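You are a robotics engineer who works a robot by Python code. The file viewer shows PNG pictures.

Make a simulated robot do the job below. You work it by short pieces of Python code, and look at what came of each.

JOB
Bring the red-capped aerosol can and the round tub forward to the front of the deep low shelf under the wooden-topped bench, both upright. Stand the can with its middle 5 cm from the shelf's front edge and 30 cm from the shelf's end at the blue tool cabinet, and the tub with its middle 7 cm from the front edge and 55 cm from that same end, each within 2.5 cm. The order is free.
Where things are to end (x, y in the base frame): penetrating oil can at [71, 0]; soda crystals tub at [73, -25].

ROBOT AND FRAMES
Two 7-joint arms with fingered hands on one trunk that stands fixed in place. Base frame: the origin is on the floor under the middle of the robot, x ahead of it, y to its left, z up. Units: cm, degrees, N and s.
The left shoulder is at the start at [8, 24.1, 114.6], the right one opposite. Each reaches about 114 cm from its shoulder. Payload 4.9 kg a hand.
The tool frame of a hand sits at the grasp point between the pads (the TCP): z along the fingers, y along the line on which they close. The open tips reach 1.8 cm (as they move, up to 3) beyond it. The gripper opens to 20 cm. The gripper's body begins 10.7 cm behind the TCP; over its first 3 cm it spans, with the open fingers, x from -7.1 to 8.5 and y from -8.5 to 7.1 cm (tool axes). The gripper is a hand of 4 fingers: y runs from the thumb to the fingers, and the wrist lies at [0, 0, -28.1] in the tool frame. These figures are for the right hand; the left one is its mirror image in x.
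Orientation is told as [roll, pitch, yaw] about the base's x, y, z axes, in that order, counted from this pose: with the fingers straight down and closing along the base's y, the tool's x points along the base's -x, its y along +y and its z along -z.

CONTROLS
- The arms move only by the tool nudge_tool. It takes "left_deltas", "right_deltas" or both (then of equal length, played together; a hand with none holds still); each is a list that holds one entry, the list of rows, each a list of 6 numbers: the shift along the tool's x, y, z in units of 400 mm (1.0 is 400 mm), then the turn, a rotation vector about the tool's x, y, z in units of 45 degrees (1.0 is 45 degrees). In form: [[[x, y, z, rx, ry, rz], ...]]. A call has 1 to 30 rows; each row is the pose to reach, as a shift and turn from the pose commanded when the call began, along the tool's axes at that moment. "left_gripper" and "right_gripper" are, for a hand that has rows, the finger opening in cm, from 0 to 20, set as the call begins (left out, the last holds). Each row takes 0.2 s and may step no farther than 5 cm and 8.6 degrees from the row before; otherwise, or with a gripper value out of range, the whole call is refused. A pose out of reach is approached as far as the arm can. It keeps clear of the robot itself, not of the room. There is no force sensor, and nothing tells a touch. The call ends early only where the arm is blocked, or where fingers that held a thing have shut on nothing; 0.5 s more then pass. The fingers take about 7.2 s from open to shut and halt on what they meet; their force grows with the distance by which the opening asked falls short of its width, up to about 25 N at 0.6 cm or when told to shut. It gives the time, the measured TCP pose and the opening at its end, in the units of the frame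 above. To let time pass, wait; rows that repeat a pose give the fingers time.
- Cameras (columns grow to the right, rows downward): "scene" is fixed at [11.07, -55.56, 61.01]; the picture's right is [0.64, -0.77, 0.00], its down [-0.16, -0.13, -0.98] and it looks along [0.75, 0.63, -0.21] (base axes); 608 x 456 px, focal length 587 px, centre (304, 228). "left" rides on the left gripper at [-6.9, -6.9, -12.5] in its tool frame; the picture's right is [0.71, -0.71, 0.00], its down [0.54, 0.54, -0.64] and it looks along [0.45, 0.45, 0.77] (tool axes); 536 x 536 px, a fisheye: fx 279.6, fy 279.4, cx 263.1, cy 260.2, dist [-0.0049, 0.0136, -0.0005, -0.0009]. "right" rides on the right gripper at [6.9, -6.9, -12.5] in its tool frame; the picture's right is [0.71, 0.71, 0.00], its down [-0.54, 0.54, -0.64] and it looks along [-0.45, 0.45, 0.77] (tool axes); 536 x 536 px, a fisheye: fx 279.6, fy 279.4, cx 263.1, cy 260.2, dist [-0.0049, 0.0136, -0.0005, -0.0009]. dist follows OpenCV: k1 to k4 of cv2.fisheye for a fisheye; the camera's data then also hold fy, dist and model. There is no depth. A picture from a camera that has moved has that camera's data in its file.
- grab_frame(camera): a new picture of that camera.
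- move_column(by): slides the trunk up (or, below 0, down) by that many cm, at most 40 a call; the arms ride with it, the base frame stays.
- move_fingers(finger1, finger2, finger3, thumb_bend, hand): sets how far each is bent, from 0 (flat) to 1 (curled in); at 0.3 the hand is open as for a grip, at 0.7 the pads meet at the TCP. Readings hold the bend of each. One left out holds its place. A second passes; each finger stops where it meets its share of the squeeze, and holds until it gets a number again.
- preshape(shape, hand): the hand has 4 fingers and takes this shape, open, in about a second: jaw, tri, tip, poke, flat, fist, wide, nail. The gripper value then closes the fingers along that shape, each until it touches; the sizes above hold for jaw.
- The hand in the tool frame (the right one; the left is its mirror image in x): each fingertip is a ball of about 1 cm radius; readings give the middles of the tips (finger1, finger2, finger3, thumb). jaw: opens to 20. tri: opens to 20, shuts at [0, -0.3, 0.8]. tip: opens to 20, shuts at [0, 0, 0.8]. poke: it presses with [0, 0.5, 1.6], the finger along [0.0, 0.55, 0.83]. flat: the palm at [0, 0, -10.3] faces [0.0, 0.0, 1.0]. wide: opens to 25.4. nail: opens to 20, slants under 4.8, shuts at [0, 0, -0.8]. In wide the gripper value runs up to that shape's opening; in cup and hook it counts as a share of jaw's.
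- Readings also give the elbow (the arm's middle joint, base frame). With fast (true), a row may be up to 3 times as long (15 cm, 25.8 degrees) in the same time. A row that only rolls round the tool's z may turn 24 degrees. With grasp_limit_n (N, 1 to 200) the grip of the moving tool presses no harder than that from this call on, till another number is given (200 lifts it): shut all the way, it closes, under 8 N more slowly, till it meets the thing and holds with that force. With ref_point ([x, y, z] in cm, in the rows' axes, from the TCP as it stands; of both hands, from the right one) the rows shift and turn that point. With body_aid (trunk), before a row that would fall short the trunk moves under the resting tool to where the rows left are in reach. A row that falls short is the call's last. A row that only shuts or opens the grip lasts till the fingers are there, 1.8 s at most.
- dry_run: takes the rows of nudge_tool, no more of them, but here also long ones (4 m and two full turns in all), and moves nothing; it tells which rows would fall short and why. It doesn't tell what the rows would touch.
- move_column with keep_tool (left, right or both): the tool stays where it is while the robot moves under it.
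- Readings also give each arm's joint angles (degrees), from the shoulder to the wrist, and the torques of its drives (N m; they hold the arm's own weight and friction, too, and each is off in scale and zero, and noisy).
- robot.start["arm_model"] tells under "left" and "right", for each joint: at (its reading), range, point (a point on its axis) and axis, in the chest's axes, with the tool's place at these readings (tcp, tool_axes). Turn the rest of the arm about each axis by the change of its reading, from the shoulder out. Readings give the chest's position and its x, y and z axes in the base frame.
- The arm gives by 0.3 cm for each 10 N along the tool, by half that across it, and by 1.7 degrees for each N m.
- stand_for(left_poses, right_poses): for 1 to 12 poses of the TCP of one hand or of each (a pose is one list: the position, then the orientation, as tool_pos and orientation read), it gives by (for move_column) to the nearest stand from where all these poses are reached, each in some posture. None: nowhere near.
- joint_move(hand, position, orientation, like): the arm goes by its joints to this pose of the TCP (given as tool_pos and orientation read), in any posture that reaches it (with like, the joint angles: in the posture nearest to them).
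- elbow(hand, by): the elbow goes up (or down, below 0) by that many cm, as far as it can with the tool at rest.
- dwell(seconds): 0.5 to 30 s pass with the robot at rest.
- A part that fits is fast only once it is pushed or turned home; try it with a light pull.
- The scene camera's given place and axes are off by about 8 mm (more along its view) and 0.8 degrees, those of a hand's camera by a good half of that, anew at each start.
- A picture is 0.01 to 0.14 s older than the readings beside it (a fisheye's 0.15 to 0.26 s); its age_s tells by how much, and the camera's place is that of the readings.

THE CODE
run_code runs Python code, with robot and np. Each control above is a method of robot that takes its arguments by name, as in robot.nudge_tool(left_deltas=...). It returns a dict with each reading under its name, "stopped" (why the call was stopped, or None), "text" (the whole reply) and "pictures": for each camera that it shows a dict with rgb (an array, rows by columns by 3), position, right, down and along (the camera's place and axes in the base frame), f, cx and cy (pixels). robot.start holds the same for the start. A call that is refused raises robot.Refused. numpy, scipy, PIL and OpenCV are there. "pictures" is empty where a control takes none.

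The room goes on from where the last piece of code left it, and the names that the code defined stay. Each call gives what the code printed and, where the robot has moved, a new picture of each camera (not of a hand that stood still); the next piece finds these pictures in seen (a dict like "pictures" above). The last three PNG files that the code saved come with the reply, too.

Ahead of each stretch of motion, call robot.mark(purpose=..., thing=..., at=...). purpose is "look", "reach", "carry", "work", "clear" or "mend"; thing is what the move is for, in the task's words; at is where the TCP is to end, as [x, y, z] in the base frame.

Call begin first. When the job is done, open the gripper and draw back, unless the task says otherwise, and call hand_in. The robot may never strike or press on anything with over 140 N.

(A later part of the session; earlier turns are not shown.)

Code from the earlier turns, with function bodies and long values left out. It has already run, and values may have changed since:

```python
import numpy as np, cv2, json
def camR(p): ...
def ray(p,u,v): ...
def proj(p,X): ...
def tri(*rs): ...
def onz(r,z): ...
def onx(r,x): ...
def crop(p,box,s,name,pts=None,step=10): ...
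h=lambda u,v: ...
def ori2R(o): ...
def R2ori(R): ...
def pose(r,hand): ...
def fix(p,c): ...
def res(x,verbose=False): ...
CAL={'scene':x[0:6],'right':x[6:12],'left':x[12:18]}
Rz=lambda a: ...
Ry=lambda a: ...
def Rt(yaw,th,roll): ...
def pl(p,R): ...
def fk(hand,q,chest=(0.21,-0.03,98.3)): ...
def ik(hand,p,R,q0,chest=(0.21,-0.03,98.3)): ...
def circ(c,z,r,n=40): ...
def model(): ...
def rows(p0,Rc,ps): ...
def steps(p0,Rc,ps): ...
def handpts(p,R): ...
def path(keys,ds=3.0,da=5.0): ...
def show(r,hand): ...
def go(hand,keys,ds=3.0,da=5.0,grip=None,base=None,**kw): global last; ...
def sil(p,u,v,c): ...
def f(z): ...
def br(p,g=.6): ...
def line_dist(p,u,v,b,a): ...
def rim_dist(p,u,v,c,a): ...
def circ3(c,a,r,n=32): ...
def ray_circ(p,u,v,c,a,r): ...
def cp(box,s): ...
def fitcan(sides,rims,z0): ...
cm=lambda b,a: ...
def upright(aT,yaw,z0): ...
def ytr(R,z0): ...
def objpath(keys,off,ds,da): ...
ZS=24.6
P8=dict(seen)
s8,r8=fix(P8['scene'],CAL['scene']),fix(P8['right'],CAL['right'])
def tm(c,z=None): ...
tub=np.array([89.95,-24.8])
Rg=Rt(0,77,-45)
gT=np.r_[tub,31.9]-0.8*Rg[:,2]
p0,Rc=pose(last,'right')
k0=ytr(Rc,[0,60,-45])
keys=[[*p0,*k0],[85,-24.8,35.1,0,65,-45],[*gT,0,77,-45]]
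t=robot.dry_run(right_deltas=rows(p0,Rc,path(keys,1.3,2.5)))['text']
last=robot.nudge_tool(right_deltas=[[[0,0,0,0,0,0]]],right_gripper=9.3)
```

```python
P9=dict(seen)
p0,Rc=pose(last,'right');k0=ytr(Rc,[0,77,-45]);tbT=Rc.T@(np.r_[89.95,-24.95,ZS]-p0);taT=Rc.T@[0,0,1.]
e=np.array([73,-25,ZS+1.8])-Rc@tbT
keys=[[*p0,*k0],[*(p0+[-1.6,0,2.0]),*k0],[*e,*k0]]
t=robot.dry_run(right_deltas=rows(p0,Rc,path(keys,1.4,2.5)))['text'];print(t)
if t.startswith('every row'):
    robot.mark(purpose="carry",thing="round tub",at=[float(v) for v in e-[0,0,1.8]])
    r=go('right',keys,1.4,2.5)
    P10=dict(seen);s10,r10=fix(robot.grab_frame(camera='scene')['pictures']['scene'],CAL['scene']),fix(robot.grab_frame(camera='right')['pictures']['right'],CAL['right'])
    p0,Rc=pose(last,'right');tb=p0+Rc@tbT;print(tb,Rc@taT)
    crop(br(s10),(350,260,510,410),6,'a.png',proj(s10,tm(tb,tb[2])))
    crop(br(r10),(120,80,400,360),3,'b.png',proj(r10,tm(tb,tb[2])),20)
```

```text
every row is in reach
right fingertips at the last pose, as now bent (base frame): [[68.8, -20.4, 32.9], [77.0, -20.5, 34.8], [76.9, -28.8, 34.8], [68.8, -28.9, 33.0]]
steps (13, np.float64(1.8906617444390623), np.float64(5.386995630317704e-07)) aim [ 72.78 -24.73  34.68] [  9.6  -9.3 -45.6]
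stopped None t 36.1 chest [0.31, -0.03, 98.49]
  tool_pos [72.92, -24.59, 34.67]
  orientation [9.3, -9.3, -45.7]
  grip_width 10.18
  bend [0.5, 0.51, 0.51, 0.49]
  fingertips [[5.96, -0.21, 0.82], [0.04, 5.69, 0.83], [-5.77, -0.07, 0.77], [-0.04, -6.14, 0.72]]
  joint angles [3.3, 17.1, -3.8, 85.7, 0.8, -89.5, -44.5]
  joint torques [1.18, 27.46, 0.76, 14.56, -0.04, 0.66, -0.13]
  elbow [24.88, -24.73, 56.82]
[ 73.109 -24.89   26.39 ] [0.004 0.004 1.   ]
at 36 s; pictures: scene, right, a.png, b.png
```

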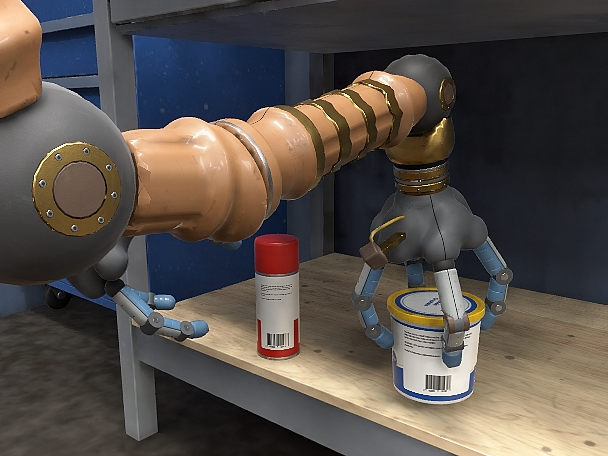

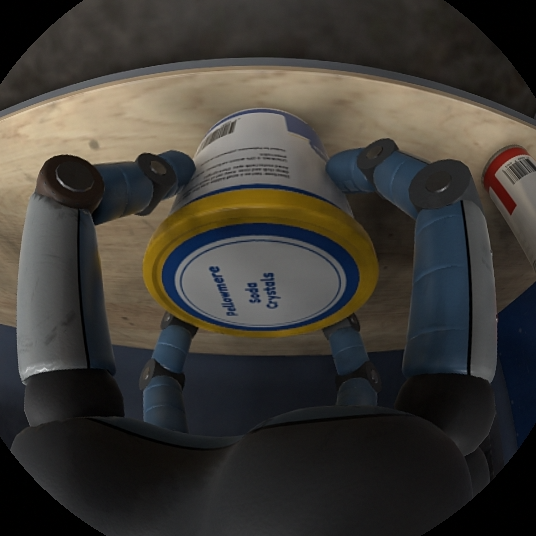

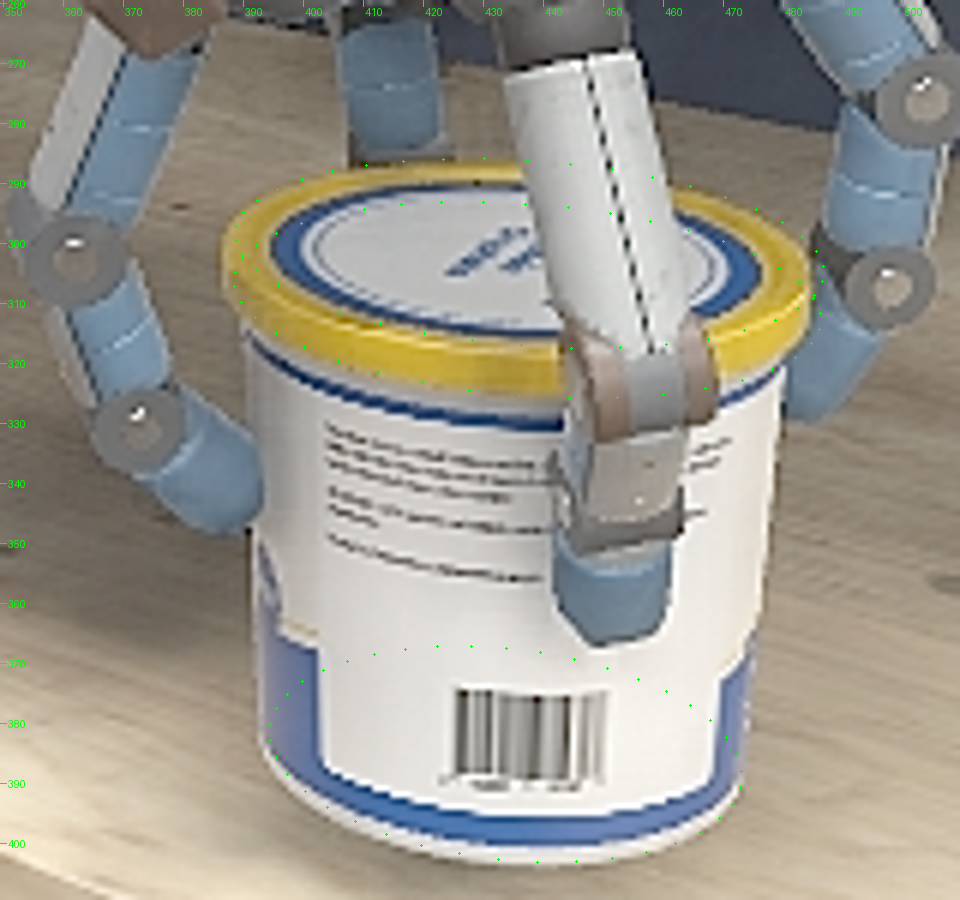

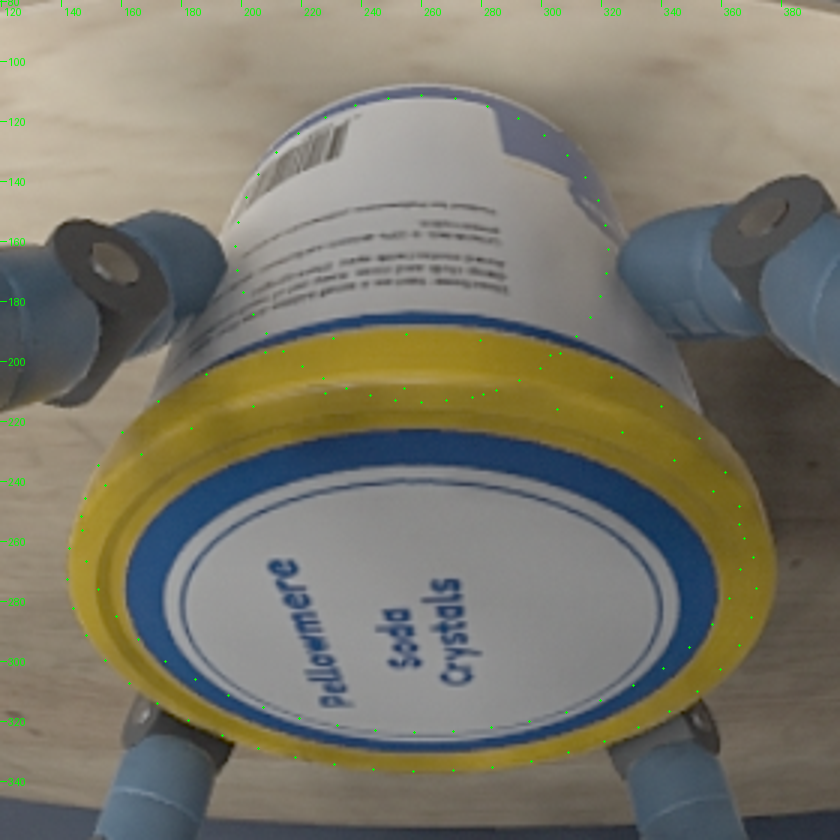

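```python
ps=[(p0+[0,0,-d],Rc) for d in (.5,1.1,1.55,1.85,2.0)]
last=robot.nudge_tool(right_deltas=rows(p0,Rc,ps));show(last,'right')
p0,Rc=pose(last,'right');k0=ytr(Rc,[0,77,-45]);tub=(p0+Rc@tbT)[:2];print(p0+Rc@tbT)
keysOut=[[*p0,*k0],[70.3,-24.8,36.8,0,69,-45],[54,-25.5,41.5,0,58,-45]]
for p,R in path(keysOut,1.8,3):
    H=handpts(p,R);dd=np.hypot(np.maximum(np.linalg.norm(H[:,:2]-tub,axis=1)-5.85,0),np.maximum(H[:,2]-35.7,0)).min()
    print(p.round(1),'wrist',(p-28.1*R[:,2]).round(1),dd.round(1))
print(robot.dry_run(right_deltas=rows(p0,Rc,path(keysOut,1.8,3)))['text'])
```

```text
stopped None t 37.5 chest [0.3, -0.03, 98.5]
  tool_pos [72.71, -24.67, 32.7]
  orientation [9.3, -9.2, -45.7]
  grip_width 10.18
  bend [0.5, 0.51, 0.51, 0.49]
  fingertips [[5.96, -0.21, 0.82], [0.04, 5.69, 0.83], [-5.77, -0.07, 0.77], [-0.04, -6.14, 0.72]]
  joint angles [3.3, 16.8, -3.8, 83.5, 0.9, -87.0, -44.6]
  joint torques [0.01, 26.32, 0.21, 12.48, 0.06, 0.27, -0.09]
  elbow [24.88, -24.84, 56.99]
[ 72.889 -24.96   24.42 ]
[ 72.4 -24.7  33.4] wrist [ 65.4 -24.7  60.6] 4.2
[ 71.9 -24.7  34.6] wrist [ 63.8 -24.7  61.5] 4.2
[ 71.1 -24.8  36. ] wrist [ 61.8 -24.8  62.5] 4.2
[ 69.9 -24.8  37.1] wrist [ 59.6 -24.8  63.2] 4.6
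[ 68.5 -24.9  38. ] wrist [ 57.2 -24.9  63.7] 5.3
[ 66.7 -25.   38.9] wrist [ 54.5 -25.   64.2] 6.2
[ 64.8 -25.1  39.7] wrist [ 51.7 -25.1  64.6] 7.2
[ 62.6 -25.1  40.4] wrist [ 48.8 -25.1  64.9] 8.2
[ 60.4 -25.2  40.9] wrist [ 46.1 -25.2  65.1] 9.1
[ 58.3 -25.3  41.3] wrist [ 43.7 -25.3  65.2] 10.1
[ 56.4 -25.4  41.4] wrist [ 41.6 -25.4  65.3] 11.0
[ 54.9 -25.5  41.5] wrist [ 40.  -25.5  65.3] 11.8
[ 54.  -25.5  41.5] wrist [ 39.1 -25.5  65.3] 12.3
every row is in reach
right fingertips at the last pose, as now bent (base frame): [[50.8, -21.3, 38.4], [57.9, -21.4, 42.9], [57.9, -29.6, 42.9], [50.8, -29.7, 38.5]]
at 38 s; pictures: scene, right
```

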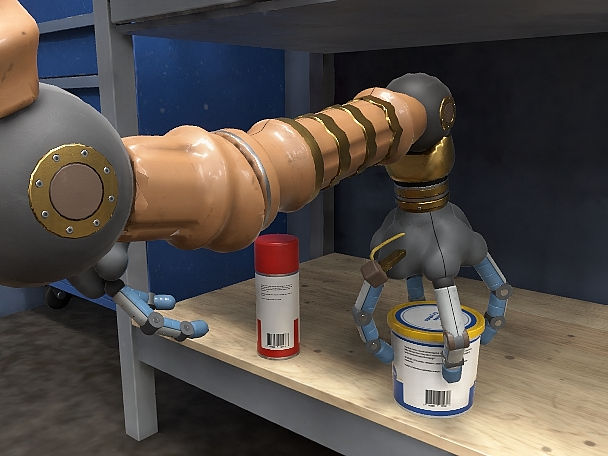

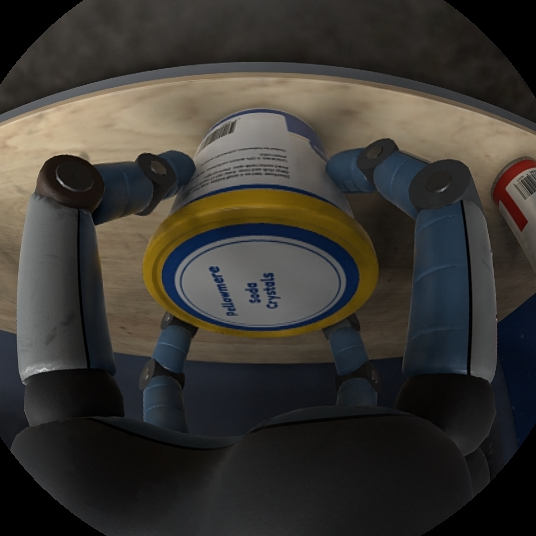

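```python
robot.mark(purpose="clear",thing="round tub",at=[54,-25.5,41.5])
last=robot.nudge_tool(right_deltas=[[[0,0,0,0,0,0]]],right_gripper=17.5);show(last,'right')
if last['right_grip_width']>15 and not last['stopped']:
    p0,Rc=pose(last,'right');keysOut[0]=[*p0,*ytr(Rc,[0,77,-45])]
    r=go('right',keysOut,1.8,3)
```

```text
stopped None t 39.5 chest [0.28, -0.02, 98.49]
  tool_pos [72.75, -24.62, 32.62]
  orientation [9.3, -9.3, -45.7]
  grip_width 17.37
  bend [0.35, 0.35, 0.35, 0.36]
  fingertips [[9.69, 0.04, 0.97], [-0.03, 9.67, 0.78], [-9.68, -0.01, 0.86], [-0.01, -9.77, 0.75]]
  joint angles [3.3, 16.9, -3.8, 83.3, 0.8, -86.8, -44.6]
  joint torques [1.45, 25.52, 0.98, 12.47, -0.1, 0.27, -0.08]
  elbow [24.88, -24.84, 56.99]
steps (13, np.float64(2.2687193378540185), np.float64(2.650563458309911)) aim [ 54.  -25.5  41.5] [ 23.838 -22.006 -49.7  ]
stopped None t 42.5 chest [0.03, -0.04, 98.59]
  tool_pos [54.1, -25.41, 41.54]
  orientation [23.6, -21.9, -49.8]
  grip_width 17.39
  bend [0.35, 0.35, 0.35, 0.36]
  fingertips [[9.69, 0.04, 0.97], [-0.03, 9.67, 0.78], [-9.65, 0.01, 0.87], [-0.01, -9.77, 0.75]]
  joint angles [4.7, -16.7, -1.9, 127.6, 0.9, -79.0, -47.7]
  joint torques [1.81, 7.69, 1.07, 13.0, -0.12, 0.88, -0.11]
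  elbow [-0.92, -23.33, 54.64]
at 42 s; pictures: scene, right
```

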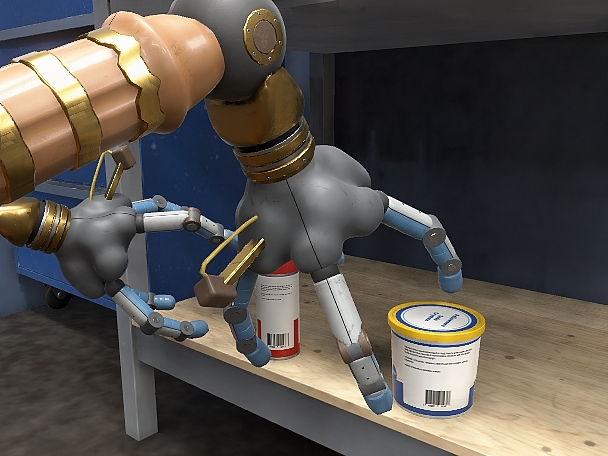

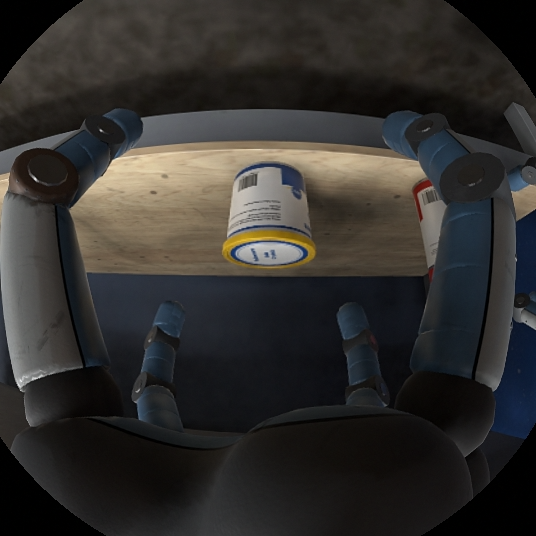

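```python
F={c:fix(robot.grab_frame(camera=c)['pictures'][c],CAL[c]) for c in ('scene','right','left')}
can=np.array([71.,0]);M=np.vstack([model()[:48],model()[128:],tm([73,-25])])
crop(F['scene'],(120,240,520,440),3,'a.png',proj(F['scene'],M),20)
crop(F['right'],(180,120,460,300),4,'b.png',proj(F['right'],M),20)
crop(F['left'],(60,40,536,320),2,'c.png',proj(F['left'],M),20)
```

```text
at 42 s; pictures: a.png, b.png, c.png
```

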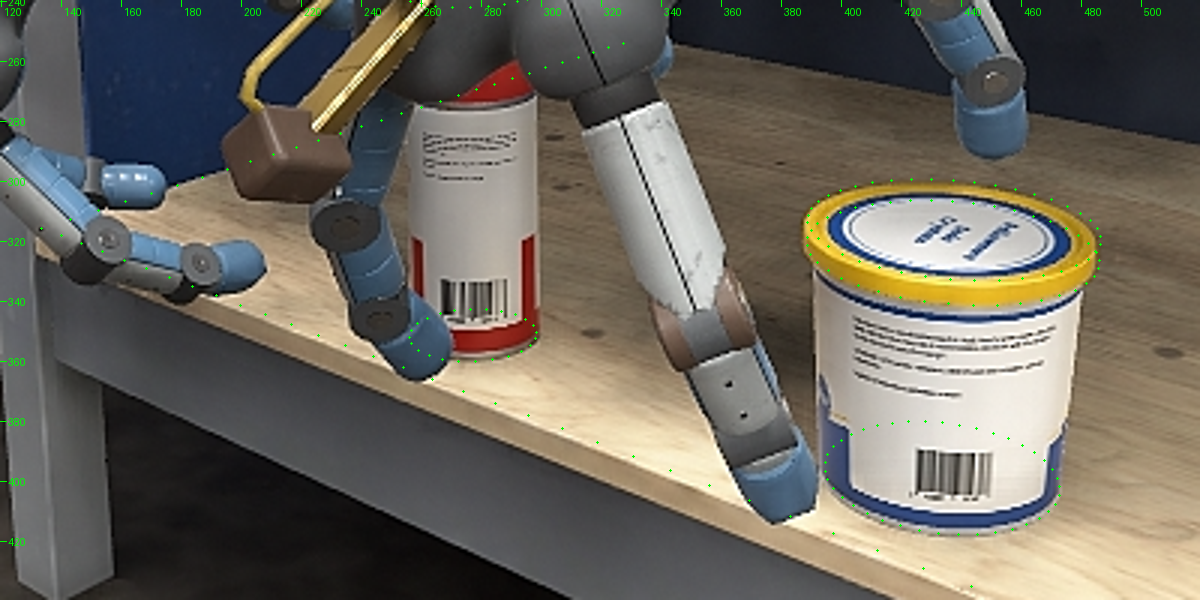

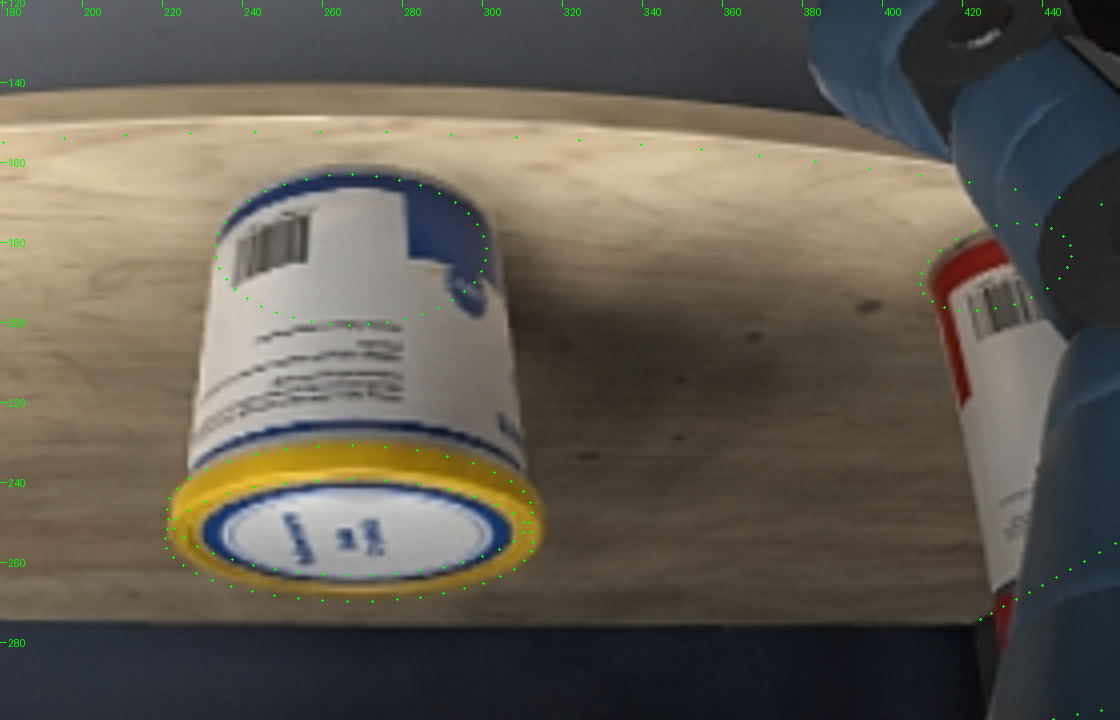

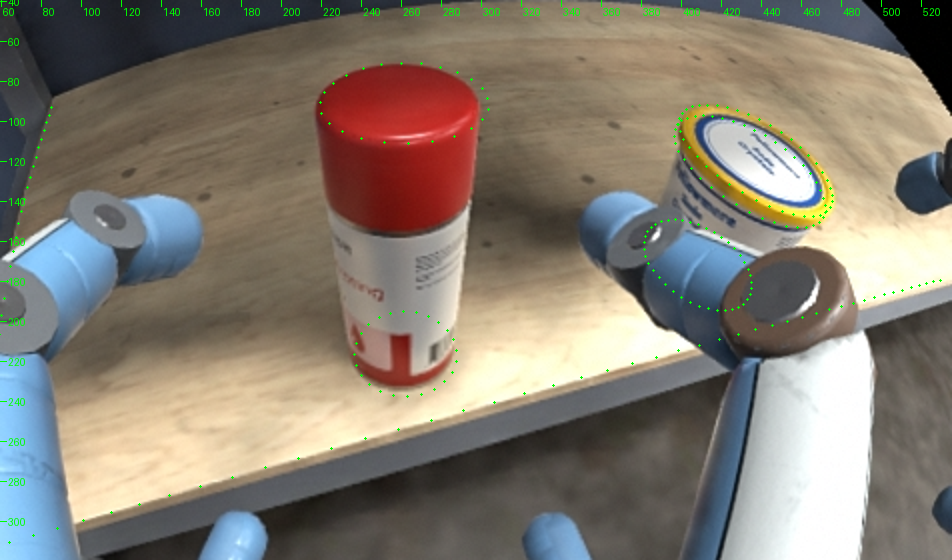

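Request:
hand_in()

```text
Handed in.
```

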